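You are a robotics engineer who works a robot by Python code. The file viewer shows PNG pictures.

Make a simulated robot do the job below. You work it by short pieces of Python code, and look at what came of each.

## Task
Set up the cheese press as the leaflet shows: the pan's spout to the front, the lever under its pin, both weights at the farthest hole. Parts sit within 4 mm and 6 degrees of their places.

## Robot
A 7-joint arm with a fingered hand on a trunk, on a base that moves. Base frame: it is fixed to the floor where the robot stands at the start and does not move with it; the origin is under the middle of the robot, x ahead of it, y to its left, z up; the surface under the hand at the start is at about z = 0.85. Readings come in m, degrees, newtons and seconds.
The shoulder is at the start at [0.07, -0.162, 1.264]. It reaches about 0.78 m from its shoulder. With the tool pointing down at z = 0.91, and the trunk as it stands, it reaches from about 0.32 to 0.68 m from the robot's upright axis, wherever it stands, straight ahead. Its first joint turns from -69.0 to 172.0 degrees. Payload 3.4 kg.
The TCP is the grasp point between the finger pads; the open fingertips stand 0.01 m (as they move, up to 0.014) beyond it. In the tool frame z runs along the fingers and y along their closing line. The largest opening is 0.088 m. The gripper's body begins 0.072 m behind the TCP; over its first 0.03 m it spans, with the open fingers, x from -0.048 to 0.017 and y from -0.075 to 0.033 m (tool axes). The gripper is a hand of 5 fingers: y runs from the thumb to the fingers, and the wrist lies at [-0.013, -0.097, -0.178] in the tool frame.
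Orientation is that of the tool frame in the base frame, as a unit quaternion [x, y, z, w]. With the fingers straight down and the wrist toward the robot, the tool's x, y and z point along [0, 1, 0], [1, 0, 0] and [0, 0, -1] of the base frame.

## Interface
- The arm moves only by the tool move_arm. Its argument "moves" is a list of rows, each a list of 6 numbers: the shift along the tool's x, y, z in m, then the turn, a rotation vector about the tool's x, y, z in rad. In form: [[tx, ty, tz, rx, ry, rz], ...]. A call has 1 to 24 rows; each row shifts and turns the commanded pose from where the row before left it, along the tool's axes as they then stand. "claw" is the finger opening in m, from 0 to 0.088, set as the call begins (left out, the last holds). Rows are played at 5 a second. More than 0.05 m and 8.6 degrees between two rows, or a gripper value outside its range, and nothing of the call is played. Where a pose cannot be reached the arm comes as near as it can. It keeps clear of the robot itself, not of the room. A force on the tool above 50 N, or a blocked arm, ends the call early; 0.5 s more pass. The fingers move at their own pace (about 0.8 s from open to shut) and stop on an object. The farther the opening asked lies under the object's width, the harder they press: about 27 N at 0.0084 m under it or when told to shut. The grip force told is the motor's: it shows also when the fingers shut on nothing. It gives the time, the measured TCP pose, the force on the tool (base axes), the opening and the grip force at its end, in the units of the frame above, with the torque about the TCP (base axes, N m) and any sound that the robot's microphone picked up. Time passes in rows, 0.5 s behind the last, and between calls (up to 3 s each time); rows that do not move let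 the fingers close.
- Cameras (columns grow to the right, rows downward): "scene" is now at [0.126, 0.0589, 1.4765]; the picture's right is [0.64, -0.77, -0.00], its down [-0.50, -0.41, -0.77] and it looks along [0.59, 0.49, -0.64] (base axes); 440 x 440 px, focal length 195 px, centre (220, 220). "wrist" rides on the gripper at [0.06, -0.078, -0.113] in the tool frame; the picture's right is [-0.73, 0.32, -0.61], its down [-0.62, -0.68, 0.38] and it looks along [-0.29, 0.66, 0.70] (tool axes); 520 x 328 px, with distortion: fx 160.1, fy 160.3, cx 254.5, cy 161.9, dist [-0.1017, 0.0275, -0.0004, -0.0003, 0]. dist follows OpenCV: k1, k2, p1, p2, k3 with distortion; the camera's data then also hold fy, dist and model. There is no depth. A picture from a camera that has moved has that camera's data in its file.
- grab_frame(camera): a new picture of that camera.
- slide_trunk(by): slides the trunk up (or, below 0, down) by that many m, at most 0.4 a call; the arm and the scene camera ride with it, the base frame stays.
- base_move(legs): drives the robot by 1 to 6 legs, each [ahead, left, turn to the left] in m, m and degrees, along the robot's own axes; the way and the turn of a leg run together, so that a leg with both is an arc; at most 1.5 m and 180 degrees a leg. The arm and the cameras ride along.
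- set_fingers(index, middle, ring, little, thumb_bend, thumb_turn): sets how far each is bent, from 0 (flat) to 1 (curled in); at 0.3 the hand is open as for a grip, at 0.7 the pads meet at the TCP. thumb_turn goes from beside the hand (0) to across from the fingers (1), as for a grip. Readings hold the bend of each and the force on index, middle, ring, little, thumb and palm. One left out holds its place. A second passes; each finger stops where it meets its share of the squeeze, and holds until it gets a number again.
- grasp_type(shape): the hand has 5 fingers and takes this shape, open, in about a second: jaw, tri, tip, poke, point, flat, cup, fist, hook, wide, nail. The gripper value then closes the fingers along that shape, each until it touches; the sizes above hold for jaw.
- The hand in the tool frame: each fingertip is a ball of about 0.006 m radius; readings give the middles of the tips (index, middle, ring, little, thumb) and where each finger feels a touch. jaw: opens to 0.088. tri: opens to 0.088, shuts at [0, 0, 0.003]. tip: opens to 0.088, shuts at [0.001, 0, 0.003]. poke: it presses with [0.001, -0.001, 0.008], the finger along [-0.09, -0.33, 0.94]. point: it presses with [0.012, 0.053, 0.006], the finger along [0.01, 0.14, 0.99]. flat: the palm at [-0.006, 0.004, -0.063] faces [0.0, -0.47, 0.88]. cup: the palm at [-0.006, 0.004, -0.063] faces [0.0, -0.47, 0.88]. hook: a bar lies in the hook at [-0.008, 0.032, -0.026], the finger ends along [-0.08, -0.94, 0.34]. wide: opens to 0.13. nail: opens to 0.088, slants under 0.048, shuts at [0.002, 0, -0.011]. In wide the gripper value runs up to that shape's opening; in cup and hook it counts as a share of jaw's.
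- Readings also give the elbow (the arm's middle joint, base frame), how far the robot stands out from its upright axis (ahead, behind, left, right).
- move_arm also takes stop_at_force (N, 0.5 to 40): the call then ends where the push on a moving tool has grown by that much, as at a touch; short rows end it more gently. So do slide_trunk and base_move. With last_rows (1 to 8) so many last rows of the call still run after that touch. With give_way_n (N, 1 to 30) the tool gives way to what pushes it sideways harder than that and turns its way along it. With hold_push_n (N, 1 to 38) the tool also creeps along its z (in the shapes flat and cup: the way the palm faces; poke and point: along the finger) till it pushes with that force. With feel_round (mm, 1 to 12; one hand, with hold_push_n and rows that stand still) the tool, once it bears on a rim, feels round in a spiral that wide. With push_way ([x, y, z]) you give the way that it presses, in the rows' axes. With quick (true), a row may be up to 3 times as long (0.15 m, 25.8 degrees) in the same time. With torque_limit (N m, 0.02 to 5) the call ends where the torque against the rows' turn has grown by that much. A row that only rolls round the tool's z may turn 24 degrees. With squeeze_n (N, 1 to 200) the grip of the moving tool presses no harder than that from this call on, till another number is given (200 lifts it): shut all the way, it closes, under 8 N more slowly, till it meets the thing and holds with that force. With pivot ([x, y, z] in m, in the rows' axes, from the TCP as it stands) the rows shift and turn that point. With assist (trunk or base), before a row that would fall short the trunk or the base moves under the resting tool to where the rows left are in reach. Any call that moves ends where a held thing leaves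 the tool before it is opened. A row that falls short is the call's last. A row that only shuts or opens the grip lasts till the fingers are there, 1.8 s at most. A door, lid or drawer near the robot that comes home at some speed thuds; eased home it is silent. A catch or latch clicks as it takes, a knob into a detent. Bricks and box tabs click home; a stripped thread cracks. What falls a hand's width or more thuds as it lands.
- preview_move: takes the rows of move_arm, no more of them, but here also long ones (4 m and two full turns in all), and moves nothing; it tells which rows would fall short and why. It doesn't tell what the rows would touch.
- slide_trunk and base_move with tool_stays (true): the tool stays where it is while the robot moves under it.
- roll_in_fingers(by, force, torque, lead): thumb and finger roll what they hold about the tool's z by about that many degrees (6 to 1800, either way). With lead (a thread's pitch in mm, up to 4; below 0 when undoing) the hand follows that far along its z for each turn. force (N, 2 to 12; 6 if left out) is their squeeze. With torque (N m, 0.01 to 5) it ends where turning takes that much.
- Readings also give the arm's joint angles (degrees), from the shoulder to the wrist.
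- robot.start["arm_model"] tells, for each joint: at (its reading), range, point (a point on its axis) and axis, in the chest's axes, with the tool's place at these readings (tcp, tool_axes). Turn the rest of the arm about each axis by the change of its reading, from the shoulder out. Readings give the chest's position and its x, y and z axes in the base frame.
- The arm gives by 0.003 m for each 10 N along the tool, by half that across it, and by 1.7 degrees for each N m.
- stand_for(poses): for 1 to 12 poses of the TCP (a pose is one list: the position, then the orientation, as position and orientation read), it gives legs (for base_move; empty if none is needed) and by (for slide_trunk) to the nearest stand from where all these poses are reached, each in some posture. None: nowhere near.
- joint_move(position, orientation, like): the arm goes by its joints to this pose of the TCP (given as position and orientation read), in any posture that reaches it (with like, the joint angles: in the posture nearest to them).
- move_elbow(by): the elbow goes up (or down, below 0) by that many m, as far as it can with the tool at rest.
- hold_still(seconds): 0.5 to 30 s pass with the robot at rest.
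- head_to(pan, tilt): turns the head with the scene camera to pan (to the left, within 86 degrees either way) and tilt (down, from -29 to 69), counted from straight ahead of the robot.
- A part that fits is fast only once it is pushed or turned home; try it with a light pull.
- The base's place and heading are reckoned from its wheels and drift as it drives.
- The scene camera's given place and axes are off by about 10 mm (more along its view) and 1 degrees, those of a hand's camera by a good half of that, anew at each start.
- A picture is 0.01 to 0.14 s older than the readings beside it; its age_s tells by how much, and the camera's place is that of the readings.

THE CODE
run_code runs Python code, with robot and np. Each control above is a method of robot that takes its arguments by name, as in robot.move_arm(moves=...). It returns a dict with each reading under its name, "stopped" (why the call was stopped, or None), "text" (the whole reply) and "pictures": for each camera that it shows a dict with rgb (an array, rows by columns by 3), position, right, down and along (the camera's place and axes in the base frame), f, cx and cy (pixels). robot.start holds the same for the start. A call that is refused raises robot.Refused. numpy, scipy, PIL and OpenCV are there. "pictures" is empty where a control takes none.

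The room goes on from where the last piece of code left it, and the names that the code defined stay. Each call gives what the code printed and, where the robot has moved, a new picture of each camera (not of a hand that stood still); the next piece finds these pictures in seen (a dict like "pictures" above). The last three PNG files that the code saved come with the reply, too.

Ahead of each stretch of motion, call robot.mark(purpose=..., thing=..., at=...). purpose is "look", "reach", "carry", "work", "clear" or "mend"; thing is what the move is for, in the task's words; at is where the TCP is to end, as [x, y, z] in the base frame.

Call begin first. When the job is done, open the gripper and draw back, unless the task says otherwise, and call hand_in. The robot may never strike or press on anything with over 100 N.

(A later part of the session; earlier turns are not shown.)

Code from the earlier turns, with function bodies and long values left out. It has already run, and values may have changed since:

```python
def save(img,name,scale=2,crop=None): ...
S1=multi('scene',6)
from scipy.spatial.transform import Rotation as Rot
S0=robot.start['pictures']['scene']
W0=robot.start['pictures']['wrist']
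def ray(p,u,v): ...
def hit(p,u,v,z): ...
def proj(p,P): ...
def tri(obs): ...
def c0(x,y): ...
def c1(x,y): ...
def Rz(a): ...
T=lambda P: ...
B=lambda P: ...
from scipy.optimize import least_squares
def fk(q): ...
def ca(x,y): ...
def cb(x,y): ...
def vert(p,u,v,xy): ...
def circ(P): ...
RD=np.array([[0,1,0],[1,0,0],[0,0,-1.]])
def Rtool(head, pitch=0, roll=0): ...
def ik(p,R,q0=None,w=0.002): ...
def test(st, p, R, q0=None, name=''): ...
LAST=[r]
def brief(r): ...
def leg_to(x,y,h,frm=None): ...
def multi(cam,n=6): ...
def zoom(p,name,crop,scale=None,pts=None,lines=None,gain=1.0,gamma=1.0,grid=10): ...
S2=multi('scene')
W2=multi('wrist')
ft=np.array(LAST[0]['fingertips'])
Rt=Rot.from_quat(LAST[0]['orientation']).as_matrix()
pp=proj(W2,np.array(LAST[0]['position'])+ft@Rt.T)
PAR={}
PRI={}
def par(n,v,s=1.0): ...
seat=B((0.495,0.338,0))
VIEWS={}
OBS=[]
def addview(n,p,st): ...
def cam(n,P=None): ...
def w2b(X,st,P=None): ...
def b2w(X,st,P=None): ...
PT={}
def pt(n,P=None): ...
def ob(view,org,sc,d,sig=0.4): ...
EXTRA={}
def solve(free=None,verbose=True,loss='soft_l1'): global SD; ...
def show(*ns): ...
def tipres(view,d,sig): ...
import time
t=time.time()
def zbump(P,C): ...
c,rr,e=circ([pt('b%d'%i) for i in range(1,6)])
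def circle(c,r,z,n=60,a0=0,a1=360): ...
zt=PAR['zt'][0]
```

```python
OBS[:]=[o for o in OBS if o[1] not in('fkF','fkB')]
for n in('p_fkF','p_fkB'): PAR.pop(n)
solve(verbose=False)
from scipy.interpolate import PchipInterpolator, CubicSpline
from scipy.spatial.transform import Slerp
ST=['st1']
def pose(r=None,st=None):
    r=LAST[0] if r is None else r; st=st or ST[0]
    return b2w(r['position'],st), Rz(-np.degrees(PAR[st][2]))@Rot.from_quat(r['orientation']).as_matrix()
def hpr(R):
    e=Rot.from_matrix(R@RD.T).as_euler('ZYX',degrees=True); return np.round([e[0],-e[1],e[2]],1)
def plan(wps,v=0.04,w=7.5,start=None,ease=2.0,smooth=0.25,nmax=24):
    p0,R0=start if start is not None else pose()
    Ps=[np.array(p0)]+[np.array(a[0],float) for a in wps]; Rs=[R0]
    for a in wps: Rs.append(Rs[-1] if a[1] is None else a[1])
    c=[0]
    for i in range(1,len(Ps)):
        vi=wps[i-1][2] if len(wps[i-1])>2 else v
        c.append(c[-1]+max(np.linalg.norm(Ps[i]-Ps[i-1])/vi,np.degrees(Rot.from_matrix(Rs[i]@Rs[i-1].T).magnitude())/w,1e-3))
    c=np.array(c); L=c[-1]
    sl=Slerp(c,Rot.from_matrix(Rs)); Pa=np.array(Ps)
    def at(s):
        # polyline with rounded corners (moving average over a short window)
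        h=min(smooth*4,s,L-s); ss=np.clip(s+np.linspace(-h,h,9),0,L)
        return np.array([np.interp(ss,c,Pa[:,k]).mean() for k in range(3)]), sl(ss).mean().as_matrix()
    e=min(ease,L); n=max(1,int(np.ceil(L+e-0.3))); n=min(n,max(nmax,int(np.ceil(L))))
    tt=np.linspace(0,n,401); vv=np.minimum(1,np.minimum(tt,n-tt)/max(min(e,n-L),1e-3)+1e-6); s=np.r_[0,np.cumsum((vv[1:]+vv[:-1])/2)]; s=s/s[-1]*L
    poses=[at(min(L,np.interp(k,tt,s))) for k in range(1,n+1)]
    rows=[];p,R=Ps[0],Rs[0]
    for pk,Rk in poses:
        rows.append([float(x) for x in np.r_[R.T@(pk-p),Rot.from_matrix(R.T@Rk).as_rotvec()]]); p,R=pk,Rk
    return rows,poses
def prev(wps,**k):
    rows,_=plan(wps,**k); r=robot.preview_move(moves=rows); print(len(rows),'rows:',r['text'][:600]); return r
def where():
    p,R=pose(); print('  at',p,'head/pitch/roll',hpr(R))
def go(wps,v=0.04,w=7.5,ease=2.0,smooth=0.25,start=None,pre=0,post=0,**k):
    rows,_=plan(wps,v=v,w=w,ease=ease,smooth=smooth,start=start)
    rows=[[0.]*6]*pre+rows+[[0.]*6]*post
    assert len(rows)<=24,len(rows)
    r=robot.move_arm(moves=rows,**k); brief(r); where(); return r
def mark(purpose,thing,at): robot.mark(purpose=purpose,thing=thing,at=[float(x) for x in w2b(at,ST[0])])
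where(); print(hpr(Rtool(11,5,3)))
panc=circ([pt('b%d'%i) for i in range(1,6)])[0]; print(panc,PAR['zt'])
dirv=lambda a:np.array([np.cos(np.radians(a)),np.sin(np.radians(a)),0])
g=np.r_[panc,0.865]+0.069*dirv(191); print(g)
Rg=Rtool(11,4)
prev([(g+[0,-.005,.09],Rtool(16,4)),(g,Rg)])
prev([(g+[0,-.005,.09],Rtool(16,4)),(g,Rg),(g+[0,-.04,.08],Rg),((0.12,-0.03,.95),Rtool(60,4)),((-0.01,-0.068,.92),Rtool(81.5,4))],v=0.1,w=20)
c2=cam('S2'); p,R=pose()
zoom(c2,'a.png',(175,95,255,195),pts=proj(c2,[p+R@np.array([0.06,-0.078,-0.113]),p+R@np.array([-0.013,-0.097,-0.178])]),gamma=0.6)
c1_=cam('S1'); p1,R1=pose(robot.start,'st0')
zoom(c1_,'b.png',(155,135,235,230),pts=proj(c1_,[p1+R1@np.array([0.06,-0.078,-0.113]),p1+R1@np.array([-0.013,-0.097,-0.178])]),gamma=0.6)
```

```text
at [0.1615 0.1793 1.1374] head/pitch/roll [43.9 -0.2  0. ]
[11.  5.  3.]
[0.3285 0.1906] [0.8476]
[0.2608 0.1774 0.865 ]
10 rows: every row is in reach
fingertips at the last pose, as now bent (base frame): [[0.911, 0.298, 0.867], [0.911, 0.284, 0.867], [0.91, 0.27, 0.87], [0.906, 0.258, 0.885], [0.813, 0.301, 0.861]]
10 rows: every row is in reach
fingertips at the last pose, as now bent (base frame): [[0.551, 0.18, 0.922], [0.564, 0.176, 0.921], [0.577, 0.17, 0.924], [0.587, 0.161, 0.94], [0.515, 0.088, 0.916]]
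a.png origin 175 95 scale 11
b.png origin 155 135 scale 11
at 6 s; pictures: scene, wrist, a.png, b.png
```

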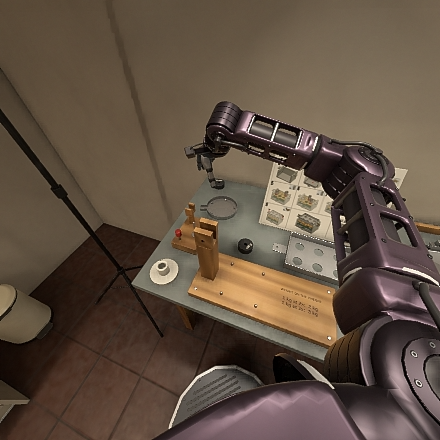

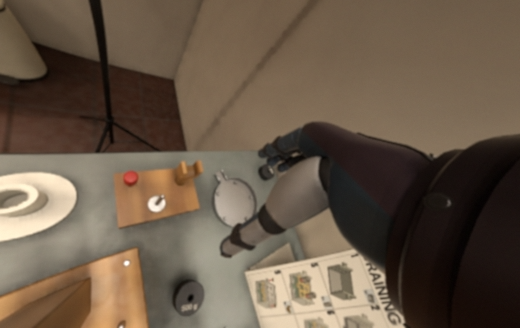

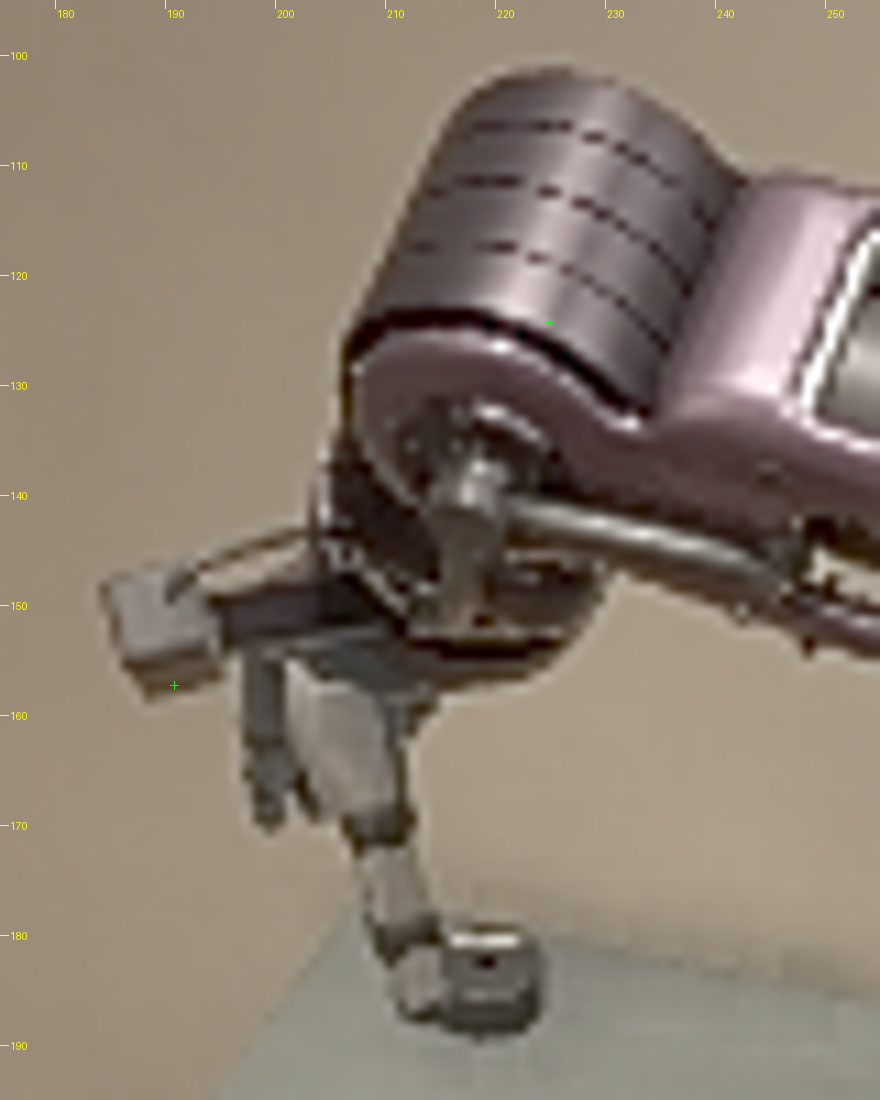

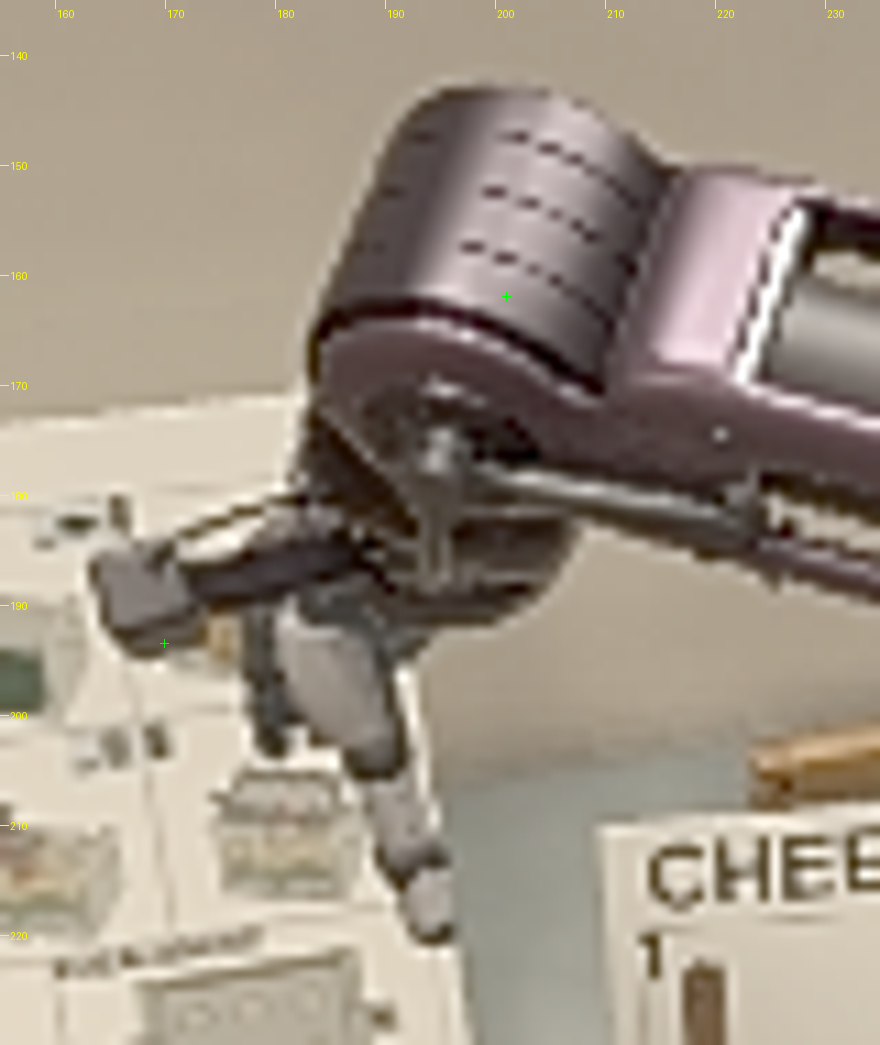

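```python
mark("reach","pan",g)
r=robot.grasp_type(shape='tri'); brief(r)
r=go([(g+[-.005,-.003,.12],Rtool(18,4)),(g+[0,0,.04],Rg)],claw=0.024)
print(r['fingertips'],r['bend'])
S3=multi('scene'); W3=multi('wrist'); addview('S3',S3,'st1'); addview('W3',W3,'st1')
def tips(r=None):
    r=LAST[0] if r is None else r; p,R=pose(r); return p+np.array(r['fingertips'])@R.T
c=cam('W3'); zt=PAR['zt'][0]
zoom(c,'a.png',(170,90,340,260),lines=[proj(c,circle(panc,.07,zt+h)) for h in (0,.015)],pts=proj(c,np.r_[tips(),[pt('b%d'%i) for i in range(1,6)]]))
```

```text
stopped: None | time 6.4 | position [0.7686, 0.3245, 1.1374] | force [-0.4, 0.4, -0.8] | wrist_torque [0.0, 0.0, 0.0] | width 0.0861 | grip_force 0.0 | finger forces [0.0, 0.1, 0.0, 0.0, 0.0, 0.0] | joint angles [88.7, 47.5, -77.6, 96.4, -117.3, 76.7, -130.7] | elbow [0.6023, 0.0253, 1.2663] | robot x, y, heading [0.1618, 0.2091, 28.2] | trunk travel left (down, up) [-0.75, 0.19]
stopped: None | time 9.5 | position [0.8633, 0.2963, 0.9046] | force [-0.3, 0.9, 1.2] | wrist_torque [-0.01, 0.0, -0.05] | width 0.0252 | grip_force 0.0 | finger forces [0.1, 0.1, 0.0, 0.0, 0.1, 0.0] | joint angles [70.4, 32.0, -92.8, 59.3, -141.7, 56.9, -97.8] | elbow [0.5991, 0.1025, 1.1688] | robot x, y, heading [0.1618, 0.2091, 28.2] | trunk travel left (down, up) [-0.75, 0.19]
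   extra: {"joints allow a turn about the tool's z of": [40.0, -40.0]}
  at [0.2602 0.1778 0.9046] head/pitch/roll [11.2  4.   0.1]
[[0.0068, 0.0177, 0.003], [-0.0066, 0.0183, 0.0029], [-0.0205, -0.0058, -0.0461], [-0.0299, -0.0069, -0.0522], [-0.0006, -0.0181, 0.0027]] [0.6, 0.59, 0.95, 0.96, 0.59, 1.0]
a.png origin 170 90 scale 6
at 10 s; pictures: scene, wrist, a.png
```

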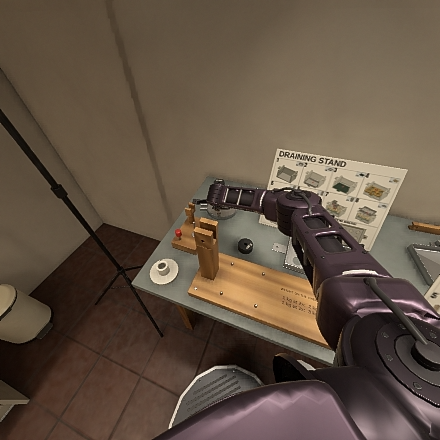

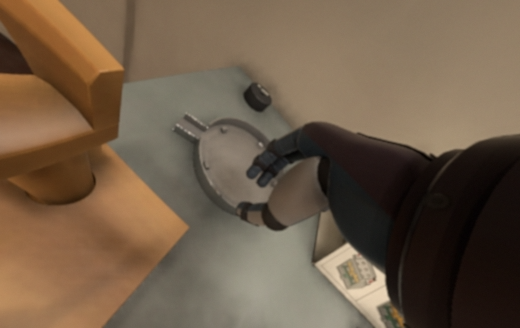

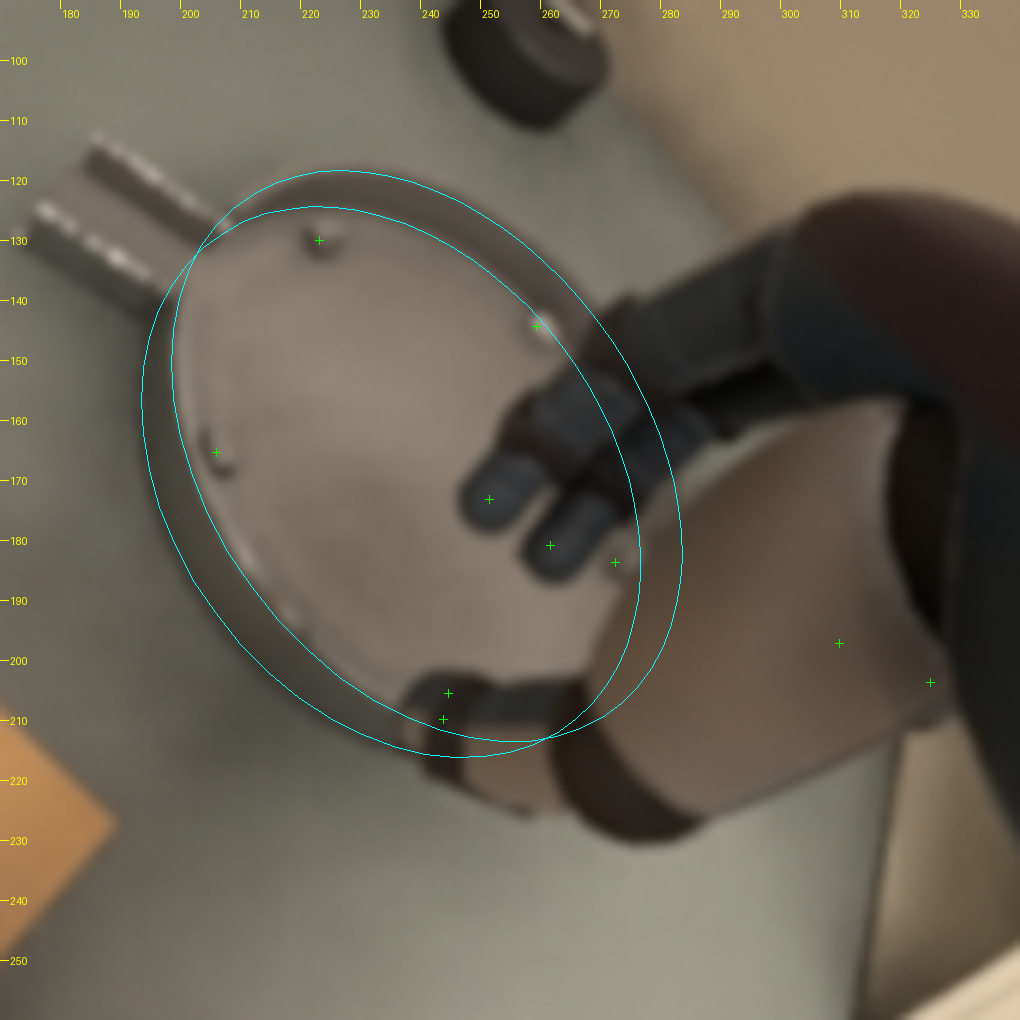

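```python
ob('W3',(170,90),6,dict(b1=(321,241),b2=(542,327),b5=(218,454)),0.6)
EXTRA['tips3']=tipres('W3',{0:(170+490/6,90+501/6),1:(170+554/6,90+551/6)},1.0)
zoom(cam('W3'),'a.png',(0,0,210,260))
zoom(cam('W2'),'b.png',(165,150,215,195))
zoom(cam('S2'),'c.png',(170,195,215,245))
```

```text
a.png origin 0 0 scale 4
b.png origin 165 150 scale 24
c.png origin 170 195 scale 22
at 10 s; pictures: a.png, b.png, c.png
```

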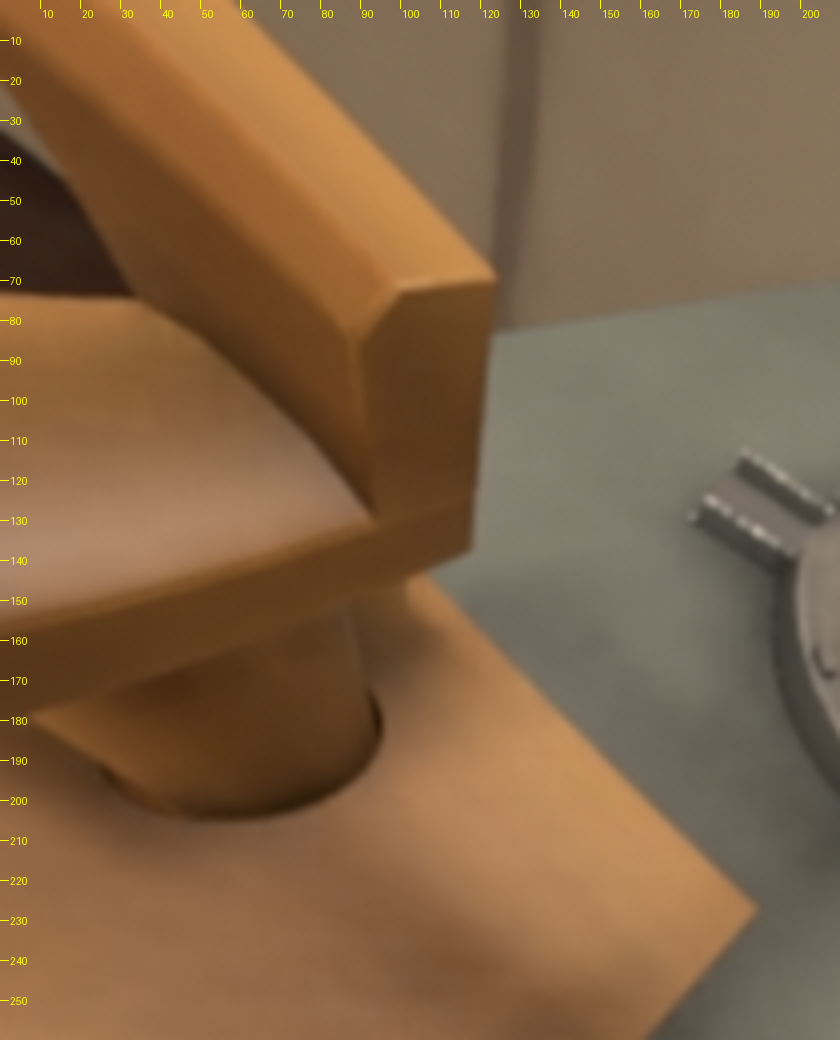

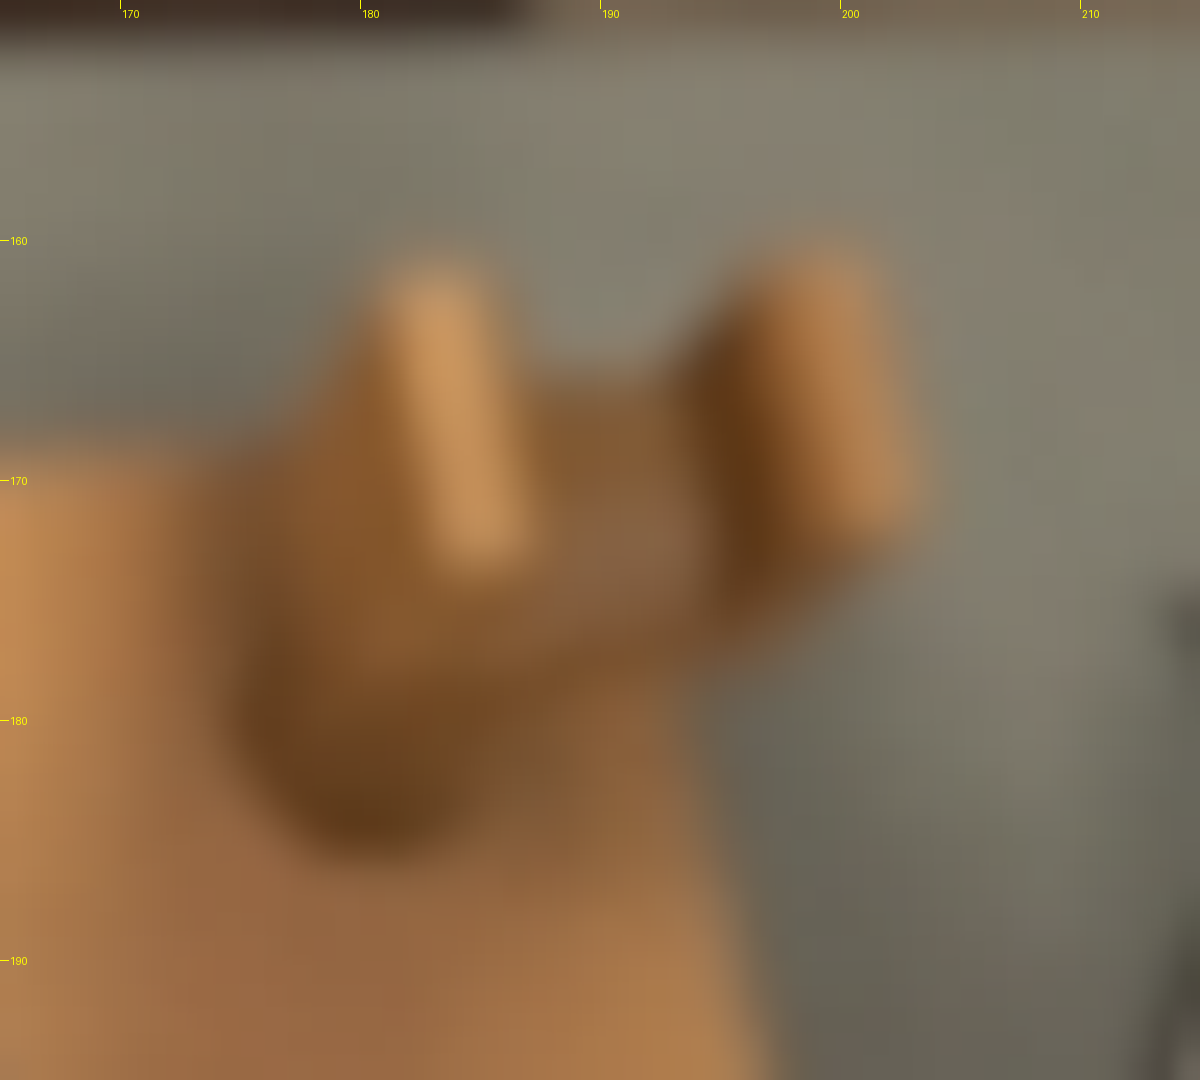

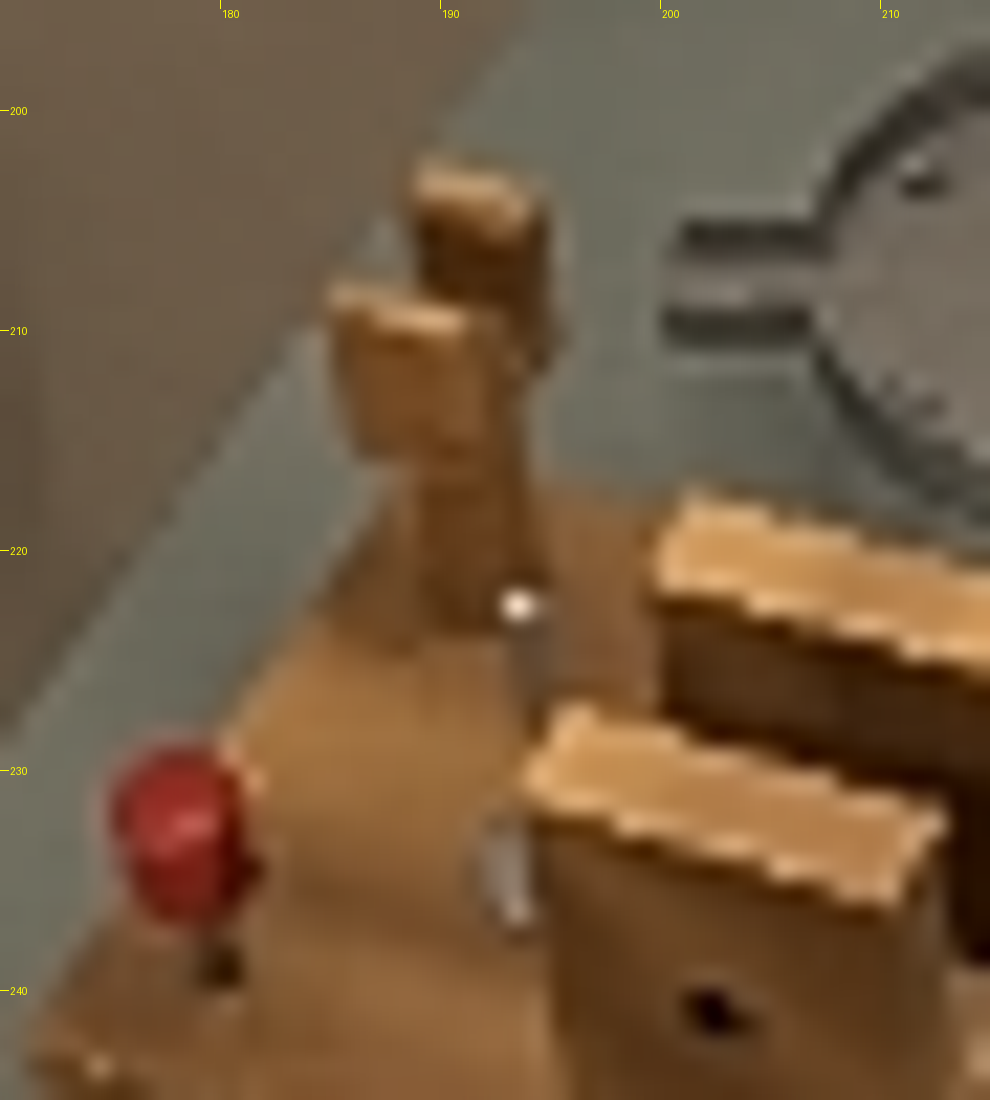

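```python
ob('W3',(0,0),4,dict(fkBR=(497,276),hBR=(759,909),tabBL=(960,262,2)),0.6)
ob('W2',(165,150),24,dict(fkBR=(930,520)),1.0)
ob('S2',(170,195),22,dict(fkBR=(548,195)),0.6)
PAR['p_fkBR']=np.array([.2,.26,.96])
OBS[:]=[o for o in OBS if not(o[0]=='W3' and o[1]=='tabBL')]
solve(); show('cs','cw','zt','zb','fkBR','hBR','peg')
panc=circ([pt('b%d'%i) for i in range(1,6)])[0]; print(panc)
c=cam('W3'); print('cam',c['position']); print(circ([hit(c,x/4,y/4,pt('hBR')[2]) for x,y in [(104,772),(135,803),(190,819),(260,820),(330,798),(372,760),(383,725),(372,692)]]))
print(tips())
```

```text
cost 45.16644814672057 n 455
S0 rms 0.29 [('pbBR', [-0.4, 1.0])]
S1 rms 0.18 []
S2 rms 0.30 []
W0 rms 0.15 []
W2 rms 0.37 []
W3 rms 0.09 []
cs [-0.0058  0.0039 -0.0144  0.0137 -0.0065  0.0003] +- [0.0012 0.0021 0.0015 0.0024 0.0021 0.002 ]
cw [ 0.0004  0.0011  0.0037 -0.0009  0.0021  0.0016] +- [0.0008 0.0007 0.0019 0.0035 0.0032 0.0024]
zt [0.8497] +- [0.0027]
zb [0.8752] +- [0.0025]
p_fkBR [0.1992 0.2543 0.9704] +- [0.0023 0.0027 0.0033]
p_hBR [0.2107 0.1956 0.8822] +- [0.001  0.0009 0.0025]
p_peg [0.1256 0.2246 0.9526] +- [0.0015 0.0016 0.0041]
[0.3273 0.1899]
cam [0.1698 0.217  1.0092]
(array([0.1805, 0.2664]), np.float64(0.012291283329449553), array([-0.0001,  0.    , -0.    ,  0.0001,  0.    , -0.0001, -0.0001,  0.0001]))
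[[0.2774 0.1875 0.9028]
 [0.2806 0.1744 0.903 ]
 [0.2564 0.1554 0.9502]
 [0.2567 0.1459 0.9562]
 [0.2438 0.1733 0.9007]]
at 10 s; pictures: none, as the robot has not moved
```

```python
g=np.r_[panc,0.857]+0.069*dirv(191)
r=go([(g,Rg)],v=0.012,ease=1,stop_at_force=3)
print(r['text'][:300]); print(tips())
```

```text
stopped: stopped in row 5: the force on the tool changed by as much as was asked; the commanded pose now lies on the row's line, as far along as the tool got | time 12.1 | position [0.8615, 0.2971, 0.8633] | force [0.4, -1.5, 1.2] | wrist_torque [-0.03, -0.01, -0.03] | width 0.0249 | grip_force 0.1 | finger forces [0.1, 1.5, 0.1, 0.0, 0.0, 0.1] | joint angles [66.2, 27.8, -93.5, 50.8, -143.5, 51.0, -96.7] | elbow [0.5904, 0.122, 1.1434] | robot x, y, heading [0.1618, 0.2091, 28.2] | trunk travel left (down, up) [-0.75, 0.19]
   extra: {'touch': [None, [-0.0099, 0.0158, 0.0099], None, None, None], "joints allow a turn about the tool's z of": [30.0, -30.0], 'stopped in row 5': "the force on the tool changed by as much as was asked; the commanded pose now lies on the row's line, as far along as the tool got"}
  at [0.2593 0.1776 0.8633] head/pitch/roll [11.1  3.9 -0. ]
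time: 12.1
position: [0.8615, 0.2971, 0.8633]
orientation: [0.734, 0.678, 0.023, 0.025]
force: [0.4, -1.5, 1.2]
wrist_torque: [-0.03, -0.01, -0.03]
width: 0.0249
grip_force: 0.1
shape: tri
bend: [0.6, 0.59, 0.95, 0.96, 0.59, 1.0]
finger forces: [0.1, 1.5, 0.1, 0.0, 0.0, 0.1]
fingertips: [[0.0068, 0.
[[0.2755 0.1878 0.8615]
 [0.2787 0.1747 0.8617]
 [0.2545 0.1558 0.9089]
 [0.2548 0.1463 0.9149]
 [0.2419 0.1736 0.8594]]
at 12 s; pictures: scene, wrist
```

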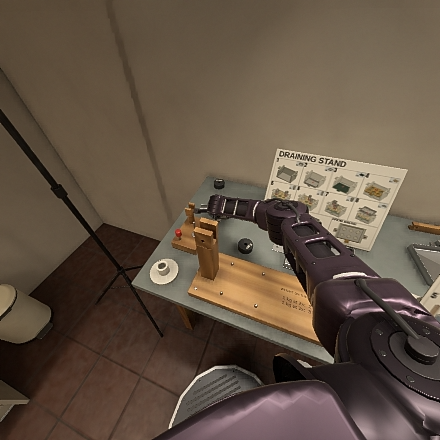

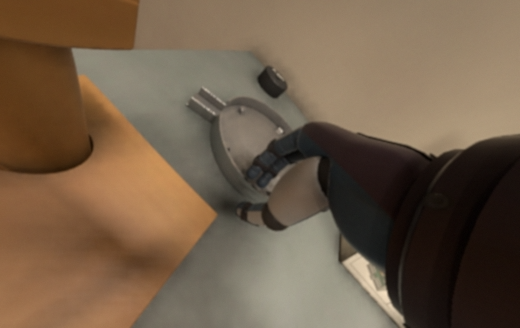

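```python
W4=multi('wrist'); addview('W4',W4,'st1')
r=robot.move_arm(moves=[[0,0,-0.0004,0,0,0],[0]*6,[0]*6],claw=0.0); brief(r); where(); print(r['fingertips'])
W5=multi('wrist'); addview('W5',W5,'st1')
zt=PAR['zt'][0]
for n,f in(('W4','a.png'),('W5','b.png')):
    c=cam(n); zoom(c,f,(175,70,325,240),lines=[proj(c,circle(panc,.07,zt+h)) for h in (0,.015)],pts=proj(c,np.r_[tips(),[pt('b%d'%i) for i in range(1,6)]]))
```

```text
stopped: None | time 14.1 | position [0.8613, 0.2977, 0.8629] | force [0.2, 1.1, -0.2] | wrist_torque [-0.02, 0.01, 0.03] | width 0.0001 | grip_force 27.1 | finger forces [11.4, 16.1, 0.0, 0.0, 24.5, 0.0] | joint angles [66.3, 27.9, -93.6, 51.2, -143.6, 51.3, -96.5] | elbow [0.588, 0.1217, 1.1466] | robot x, y, heading [0.1618, 0.2091, 28.2] | trunk travel left (down, up) [-0.75, 0.19]
   extra: {'mean force': [0.5, 0.0, 0.97], 'touch': [[0.0063, 0.0006, 0.0019], [-0.0085, 0.0019, 0.0042], None, None, [0.0003, -0.0004, 0.002]], "joints allow a turn about the tool's z of": [30.0, -30.0]}
  at [0.2589 0.1782 0.8629] head/pitch/roll [11.3  3.9 -0. ]
[[0.0078, 0.004, 0.0027], [-0.008, 0.0033, 0.003], [-0.0214, -0.0072, -0.0497], [-0.0298, -0.007, -0.0545], [-0.0003, -0.005, 0.002]]
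a.png origin 175 70 scale 6
b.png origin 175 70 scale 6
at 14 s; pictures: scene, wrist, a.png, b.png
```

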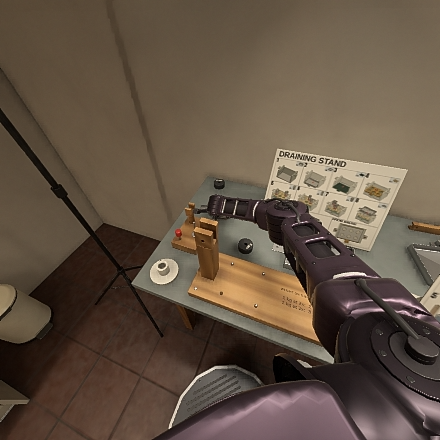

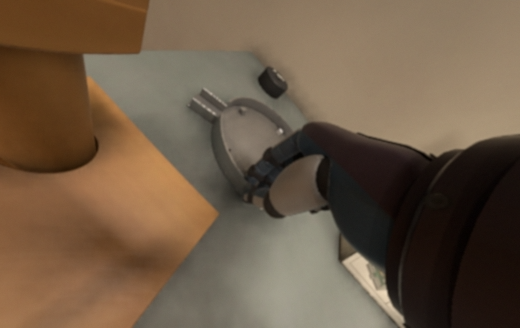

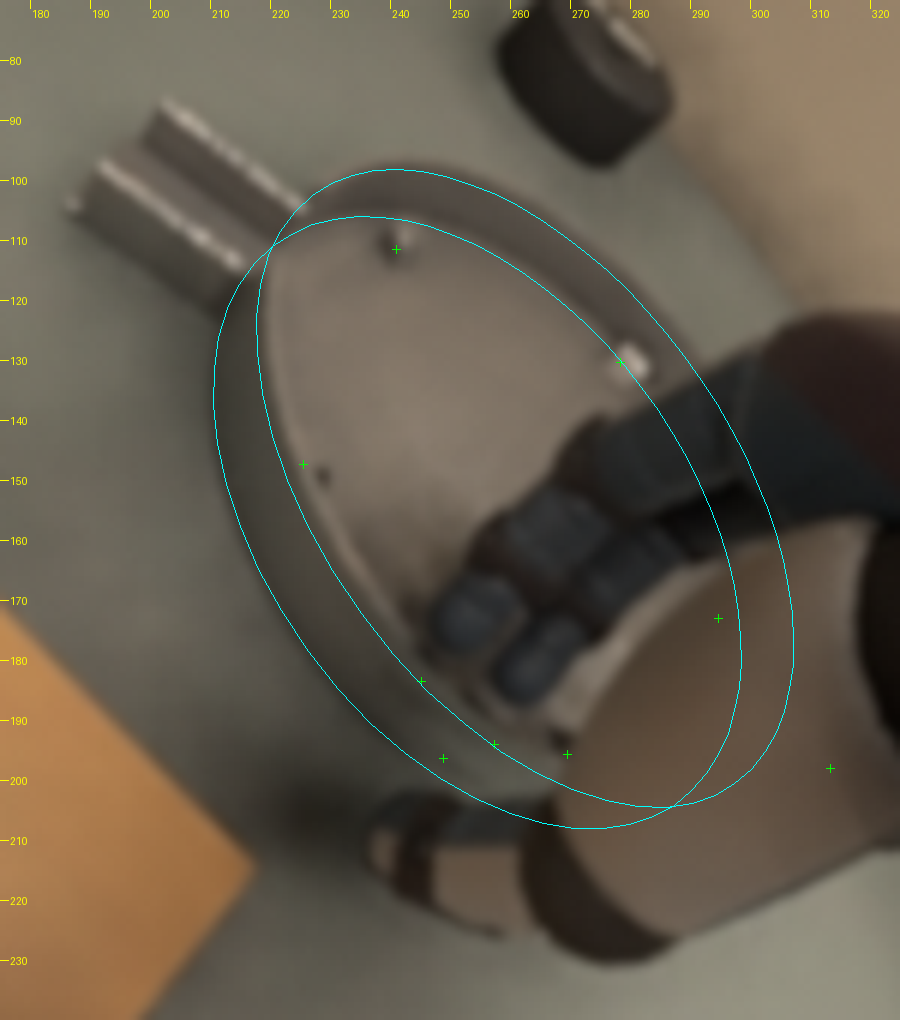

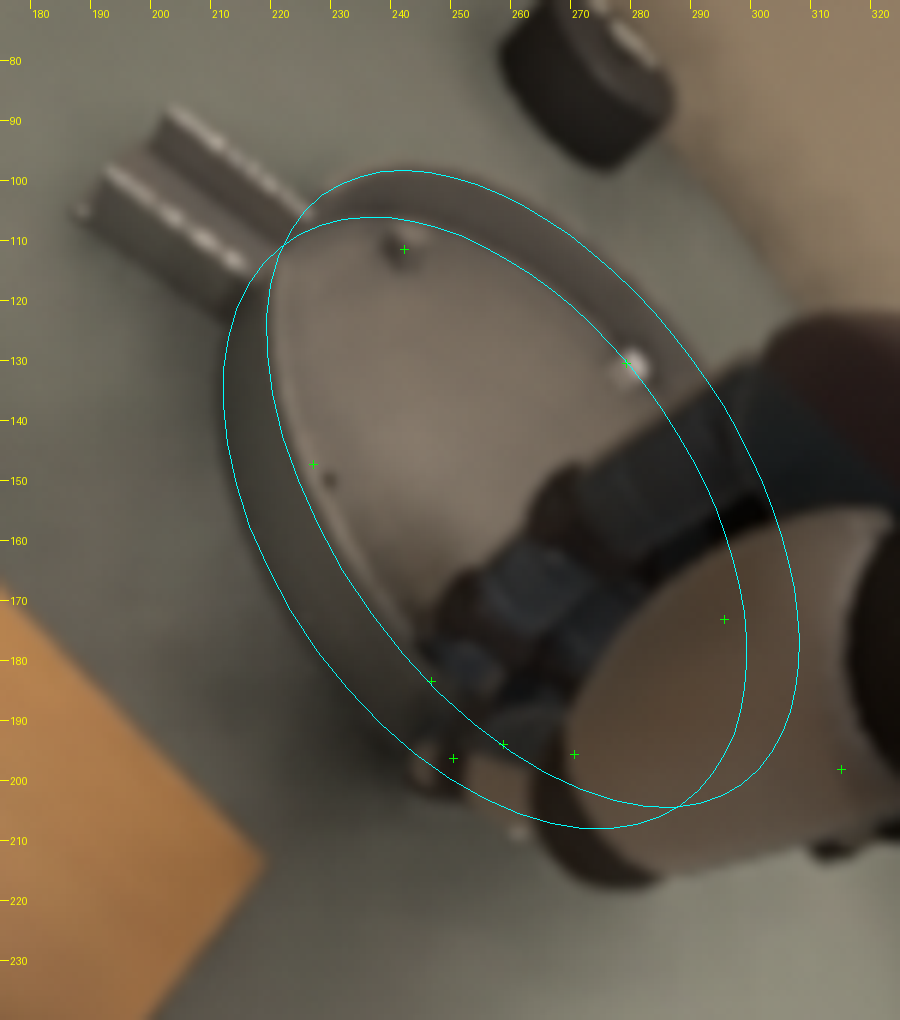

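```python
pg,Rgp=pose()
print(pt('dlBL'))
mark("carry","pan",(-0.010,-0.068,0.888))
r=go([(pg+[0,-.002,.03],None,0.02),(pg+[-.005,-.025,.065],Rtool(16,4),0.025)],ease=1.5)
print(r['fingertips'])
W6=multi('wrist'); addview('W6',W6,'st1')
pan_t=Rgp.T@(np.r_[panc,zt]-pg); pan_R=Rgp.T@Rz(109.5)
def panlines(c,p,R,pt_=None,pR=None,r0=.07,h=.016):
    pt_=pan_t if pt_ is None else pt_; pR=pan_R if pR is None else pR
    L=[circle((0,0),r0,0),circle((0,0),r0,h)]+[np.array([[.069,s*.0115,z],[.10,s*.0115,z]]) for s in(-1,1) for z in (0,.012)]
    return [proj(c,p+(pt_+l@pR.T)@R.T) for l in L]
c=cam('W6'); zoom(c,'a.png',(175,70,325,240),lines=panlines(c,*pose()))
```

```text
[0.2951 0.0122 0.8538]
stopped: None | time 15.6 | position [0.8503, 0.2741, 0.9275] | force [-0.2, 0.3, -1.4] | wrist_torque [0.0, 0.1, -0.04] | width 0.0001 | grip_force 26.9 | finger forces [14.4, 14.2, 0.0, 0.1, 27.8, 0.0] | joint angles [72.3, 40.6, -93.4, 72.6, -141.7, 58.3, -99.0] | elbow [0.5976, 0.0597, 1.1866] | robot x, y, heading [0.1618, 0.2091, 28.2] | trunk travel left (down, up) [-0.75, 0.19]
   extra: {'touch': [[0.0058, 0.0052, 0.0003], [-0.007, 0.0012, 0.0019], None, None, [-0.0007, -0.0001, 0.0032]], "joints allow a turn about the tool's z of": [60.0, -40.0]}
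  at [0.2547 0.1525 0.9275] head/pitch/roll [15.7  3.8  0.1]
[[0.0063, 0.0061, 0.0029], [-0.0072, 0.0044, 0.0039], [-0.021, -0.0044, -0.0548], [-0.0311, -0.0039, -0.0594], [-0.0007, -0.0026, 0.001]]
a.png origin 175 70 scale 6
at 16 s; pictures: scene, wrist, a.png
```

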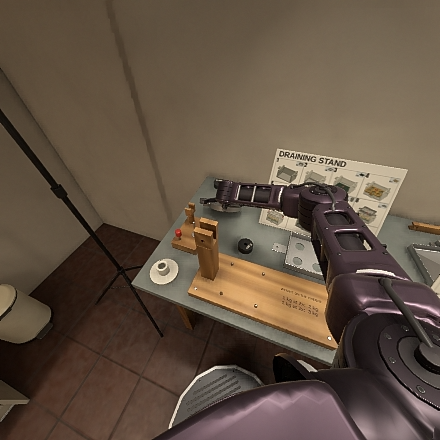

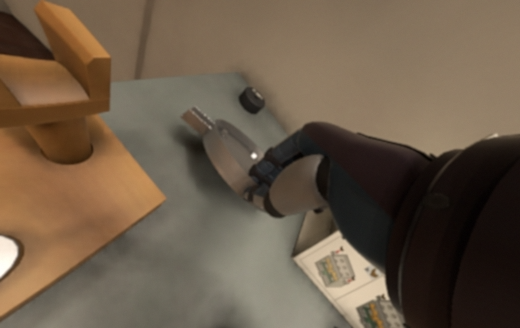

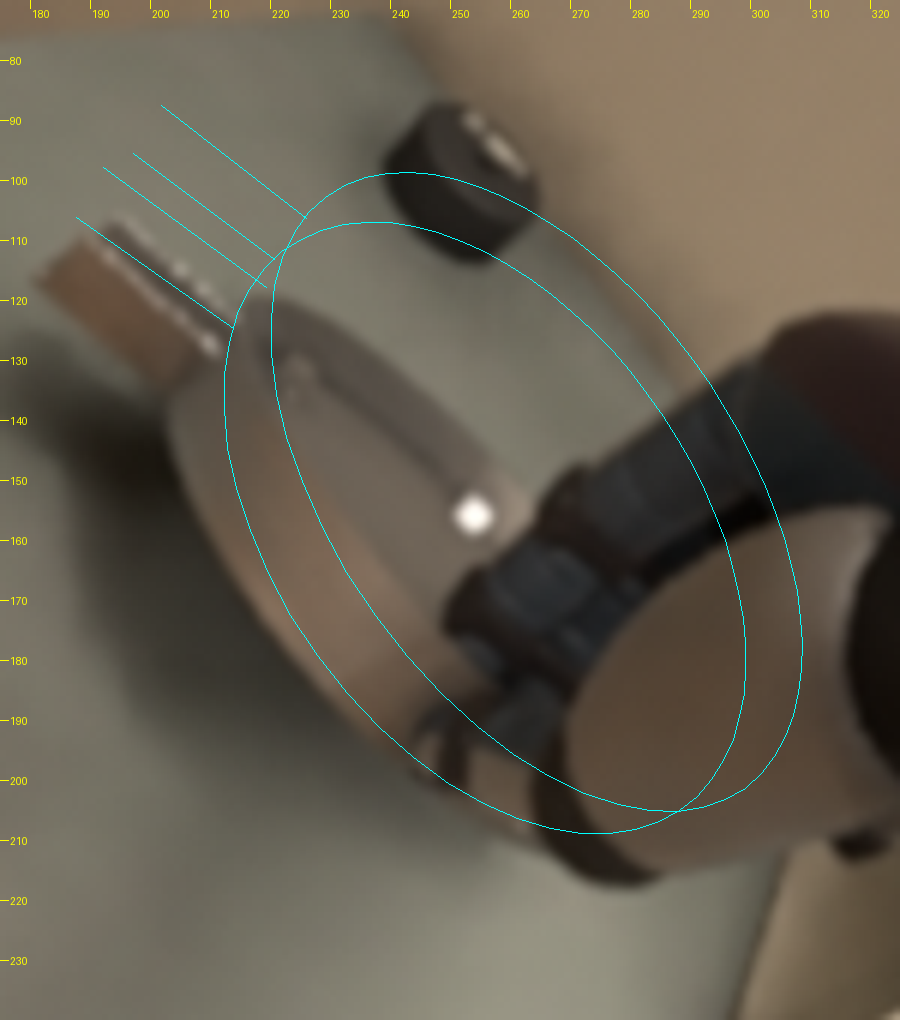

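```python
S6=multi('scene'); addview('S6',S6,'st1')
def dist_poly(L,q):
    a=L[:-1];d=L[1:]-a; t=np.clip(((q[:,None]-a)*d).sum(2)/(d*d).sum(1),0,1); e=q[:,None]-(a+t[...,None]*d); D=np.linalg.norm(e,axis=2); i=D.argmin(1); k=np.arange(len(q))
    return D[k,i]*np.sign(d[i,0]*e[k,i,1]-d[i,1]*e[k,i,0])
def px(org,sc,L): return np.array(org)+np.array(L,float)/sc
def fit_pan(c,p,R,top,bot,pts,x0=None):
    piv=np.array([0,0.001,0.002])
    def tf(x):
        dR=Rot.from_rotvec(x[3:]).as_matrix(); return piv+dR@(pan_t-piv)+x[:3], dR@pan_R
    def f(x):
        t,Rr=tf(x); F=lambda l:proj(c,p+(t+np.atleast_2d(l)@Rr.T)@R.T)
        o=[x[:3]/0.003]
        if len(top): o.append(dist_poly(F(circle((0,0),.07,.016,120)),top))
        if len(bot): o.append(dist_poly(F(circle((0,0),.07,0,120)),bot))
        for X,uv in pts: o.append((F(X)[0]-uv))
        return np.concatenate(o)
    s=least_squares(f,[0,0,0,.4,0,0] if x0 is None else x0,x_scale=[.001]*3+[.01]*3); print(s.x[:3],np.degrees(s.x[3:]),np.round(s.fun,1)); return tf(s.x)
c=cam('W6'); p,R=pose(); o=(175,70)
bp=lambda a:np.r_[.057*dirv(a)[:2],.006]
t6,R6=fit_pan(c,p,R,px(o,6,[(270,295),(330,315),(400,360),(470,425),(520,487)]),px(o,6,[(168,440),(200,530),(250,610),(320,690),(400,760),(500,830)]),[(bp(-36),px(o,6,(300,378))),(bp(-108),px(o,6,(470,516))),((.1,-.0115,.012),px(o,6,(125,217))),((.1,.0115,0),px(o,6,(32,283)))])
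Pw=p+(t6+circle((0,0),.07,0)@R6.T)@R.T; print('lowest',Pw[Pw[:,2].argmin()],'centre',p+R@t6,'normal',R@R6[:,2])
zoom(c,'a.png',(175,70,325,240),lines=panlines(c,p,R,t6,R6))
zoom(cam('S6'),'b.png',(185,170,265,230),lines=panlines(cam('S6'),p,R,t6,R6))
```

```text
[0.0027 0.003  0.0045] [24.5319  1.9034  3.1194] [ 0.9  1.   1.5  0.9  1.1  1.2  0.7 -0.4  1.   1.1  0.8  0.  -1.  -1.   0.6 -0.   2.  -1.4 -2.6 -1.3  0.4 -0.4]
lowest [0.3775 0.1753 0.8533] centre [0.3144 0.1676 0.8826] normal [0.4129 0.0659 0.9084]
a.png origin 175 70 scale 6
b.png origin 185 170 scale 16
at 16 s; pictures: a.png, b.png
```

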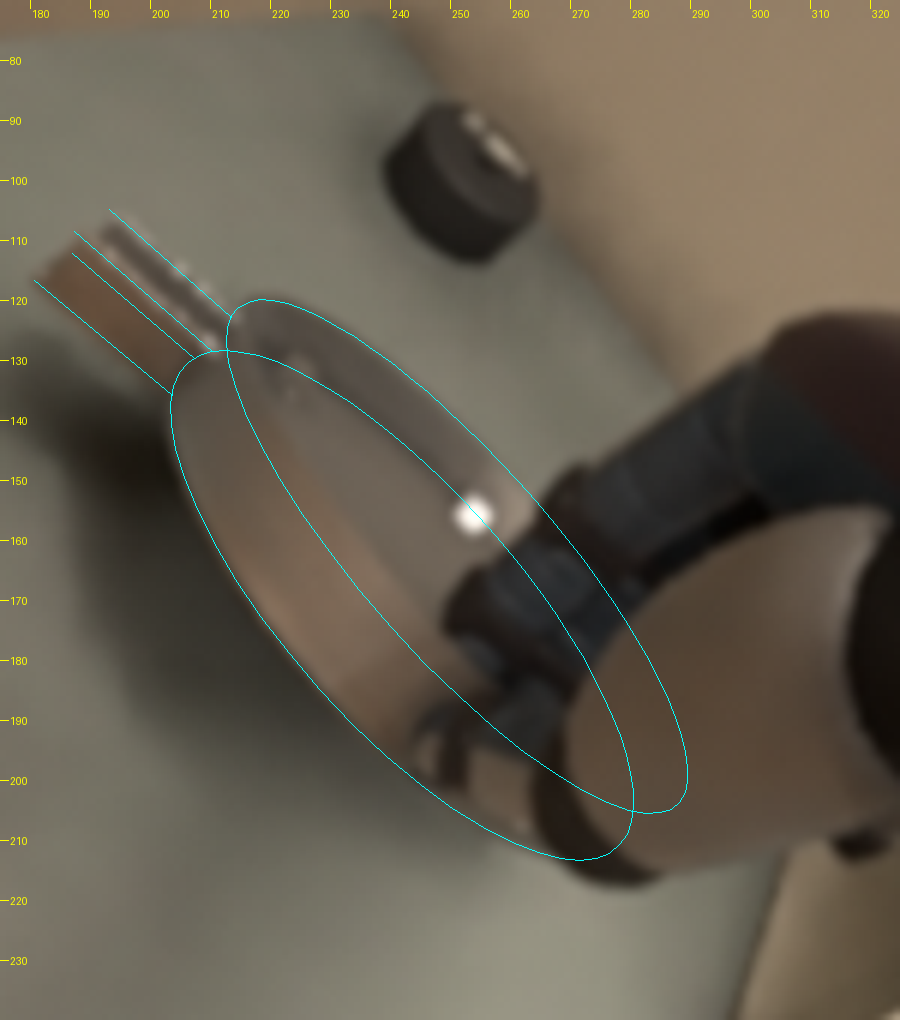

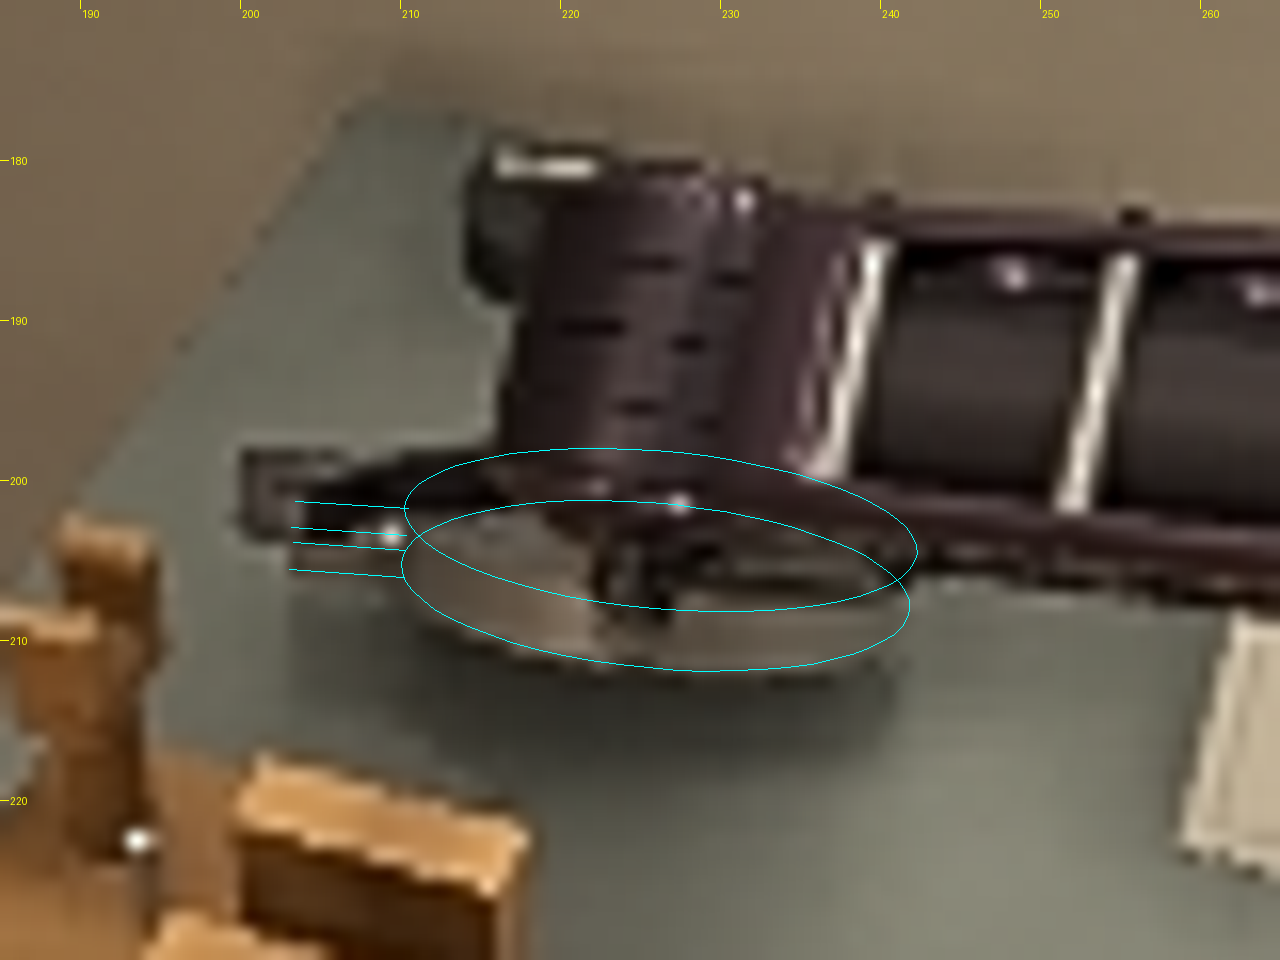

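```python
r=robot.hold_still(seconds=1.0); brief(r); print(r['text'][-700:]); print(r['fingertips'])
W7=multi('wrist'); addview('W7',W7,'st1')
print(np.abs(W7['rgb'].astype(int)-W6['rgb'])[100:220,170:300].mean())
c=cam('W7'); zoom(c,'a.png',(175,70,325,240),lines=panlines(c,*pose(),t6,R6))
```

```text
stopped: None | time 16.6 | position [0.8505, 0.2736, 0.9273] | force [-1.5, 0.7, -2.2] | wrist_torque [0.0, 0.08, -0.02] | width 0.0001 | grip_force 26.7 | finger forces [14.3, 14.5, 0.0, 0.0, 28.2, 0.1] | joint angles [72.3, 40.6, -93.4, 72.7, -142.0, 58.2, -98.7] | elbow [0.5964, 0.0571, 1.185] | robot x, y, heading [0.1618, 0.2091, 28.2] | trunk travel left (down, up) [-0.75, 0.19]
   extra: {'mean force': [-0.07, 0.01, -1.83], 'touch': [[0.0054, 0.005, -0.0006], [-0.0069, 0.0018, 0.002], None, None, [-0.0004, 0.0001, 0.0029]]}
7, 0.7, 1.0, 1.0, 0.7, 1.0]
finger forces: [14.3, 14.5, 0.0, 0.0, 28.2, 0.1]
fingertips: [[0.0063, 0.0061, 0.0029], [-0.0072, 0.0044, 0.0039], [-0.0206, -0.003, -0.0547], [-0.0311, -0.0039, -0.0594], [-0.0007, -0.0026, 0.001]]
touch: [[0.0054, 0.005, -0.0006], [-0.0069, 0.0018, 0.002], -, -, [-0.0004, 0.0001, 0.0029]]
joint angles: [72.3, 40.6, -93.4, 72.7, -142.0, 58.2, -98.7]
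elbow: [0.5964, 0.0571, 1.185]
trunk travel left (down, up): [-0.75, 0.19]
robot x, y, heading: [0.1618, 0.2091, 28.2]
stands out: [0.667, 0.261, 0.261, 0.408]
chest position: [0.1649, 0.2092, 1.264]
chest axes: [[0.8804, 0.4742, -0.0014], [-0.4742, 0.8804, 0.002], [0.0022, -0.0011, 1.0]]
head pan, tilt: [-23.9, 47.9]
[[0.0063, 0.0061, 0.0029], [-0.0072, 0.0044, 0.0039], [-0.0206, -0.003, -0.0547], [-0.0311, -0.0039, -0.0594], [-0.0007, -0.0026, 0.001]]
1.8445940170940172
a.png origin 175 70 scale 6
at 17 s; pictures: scene, wrist, a.png
```

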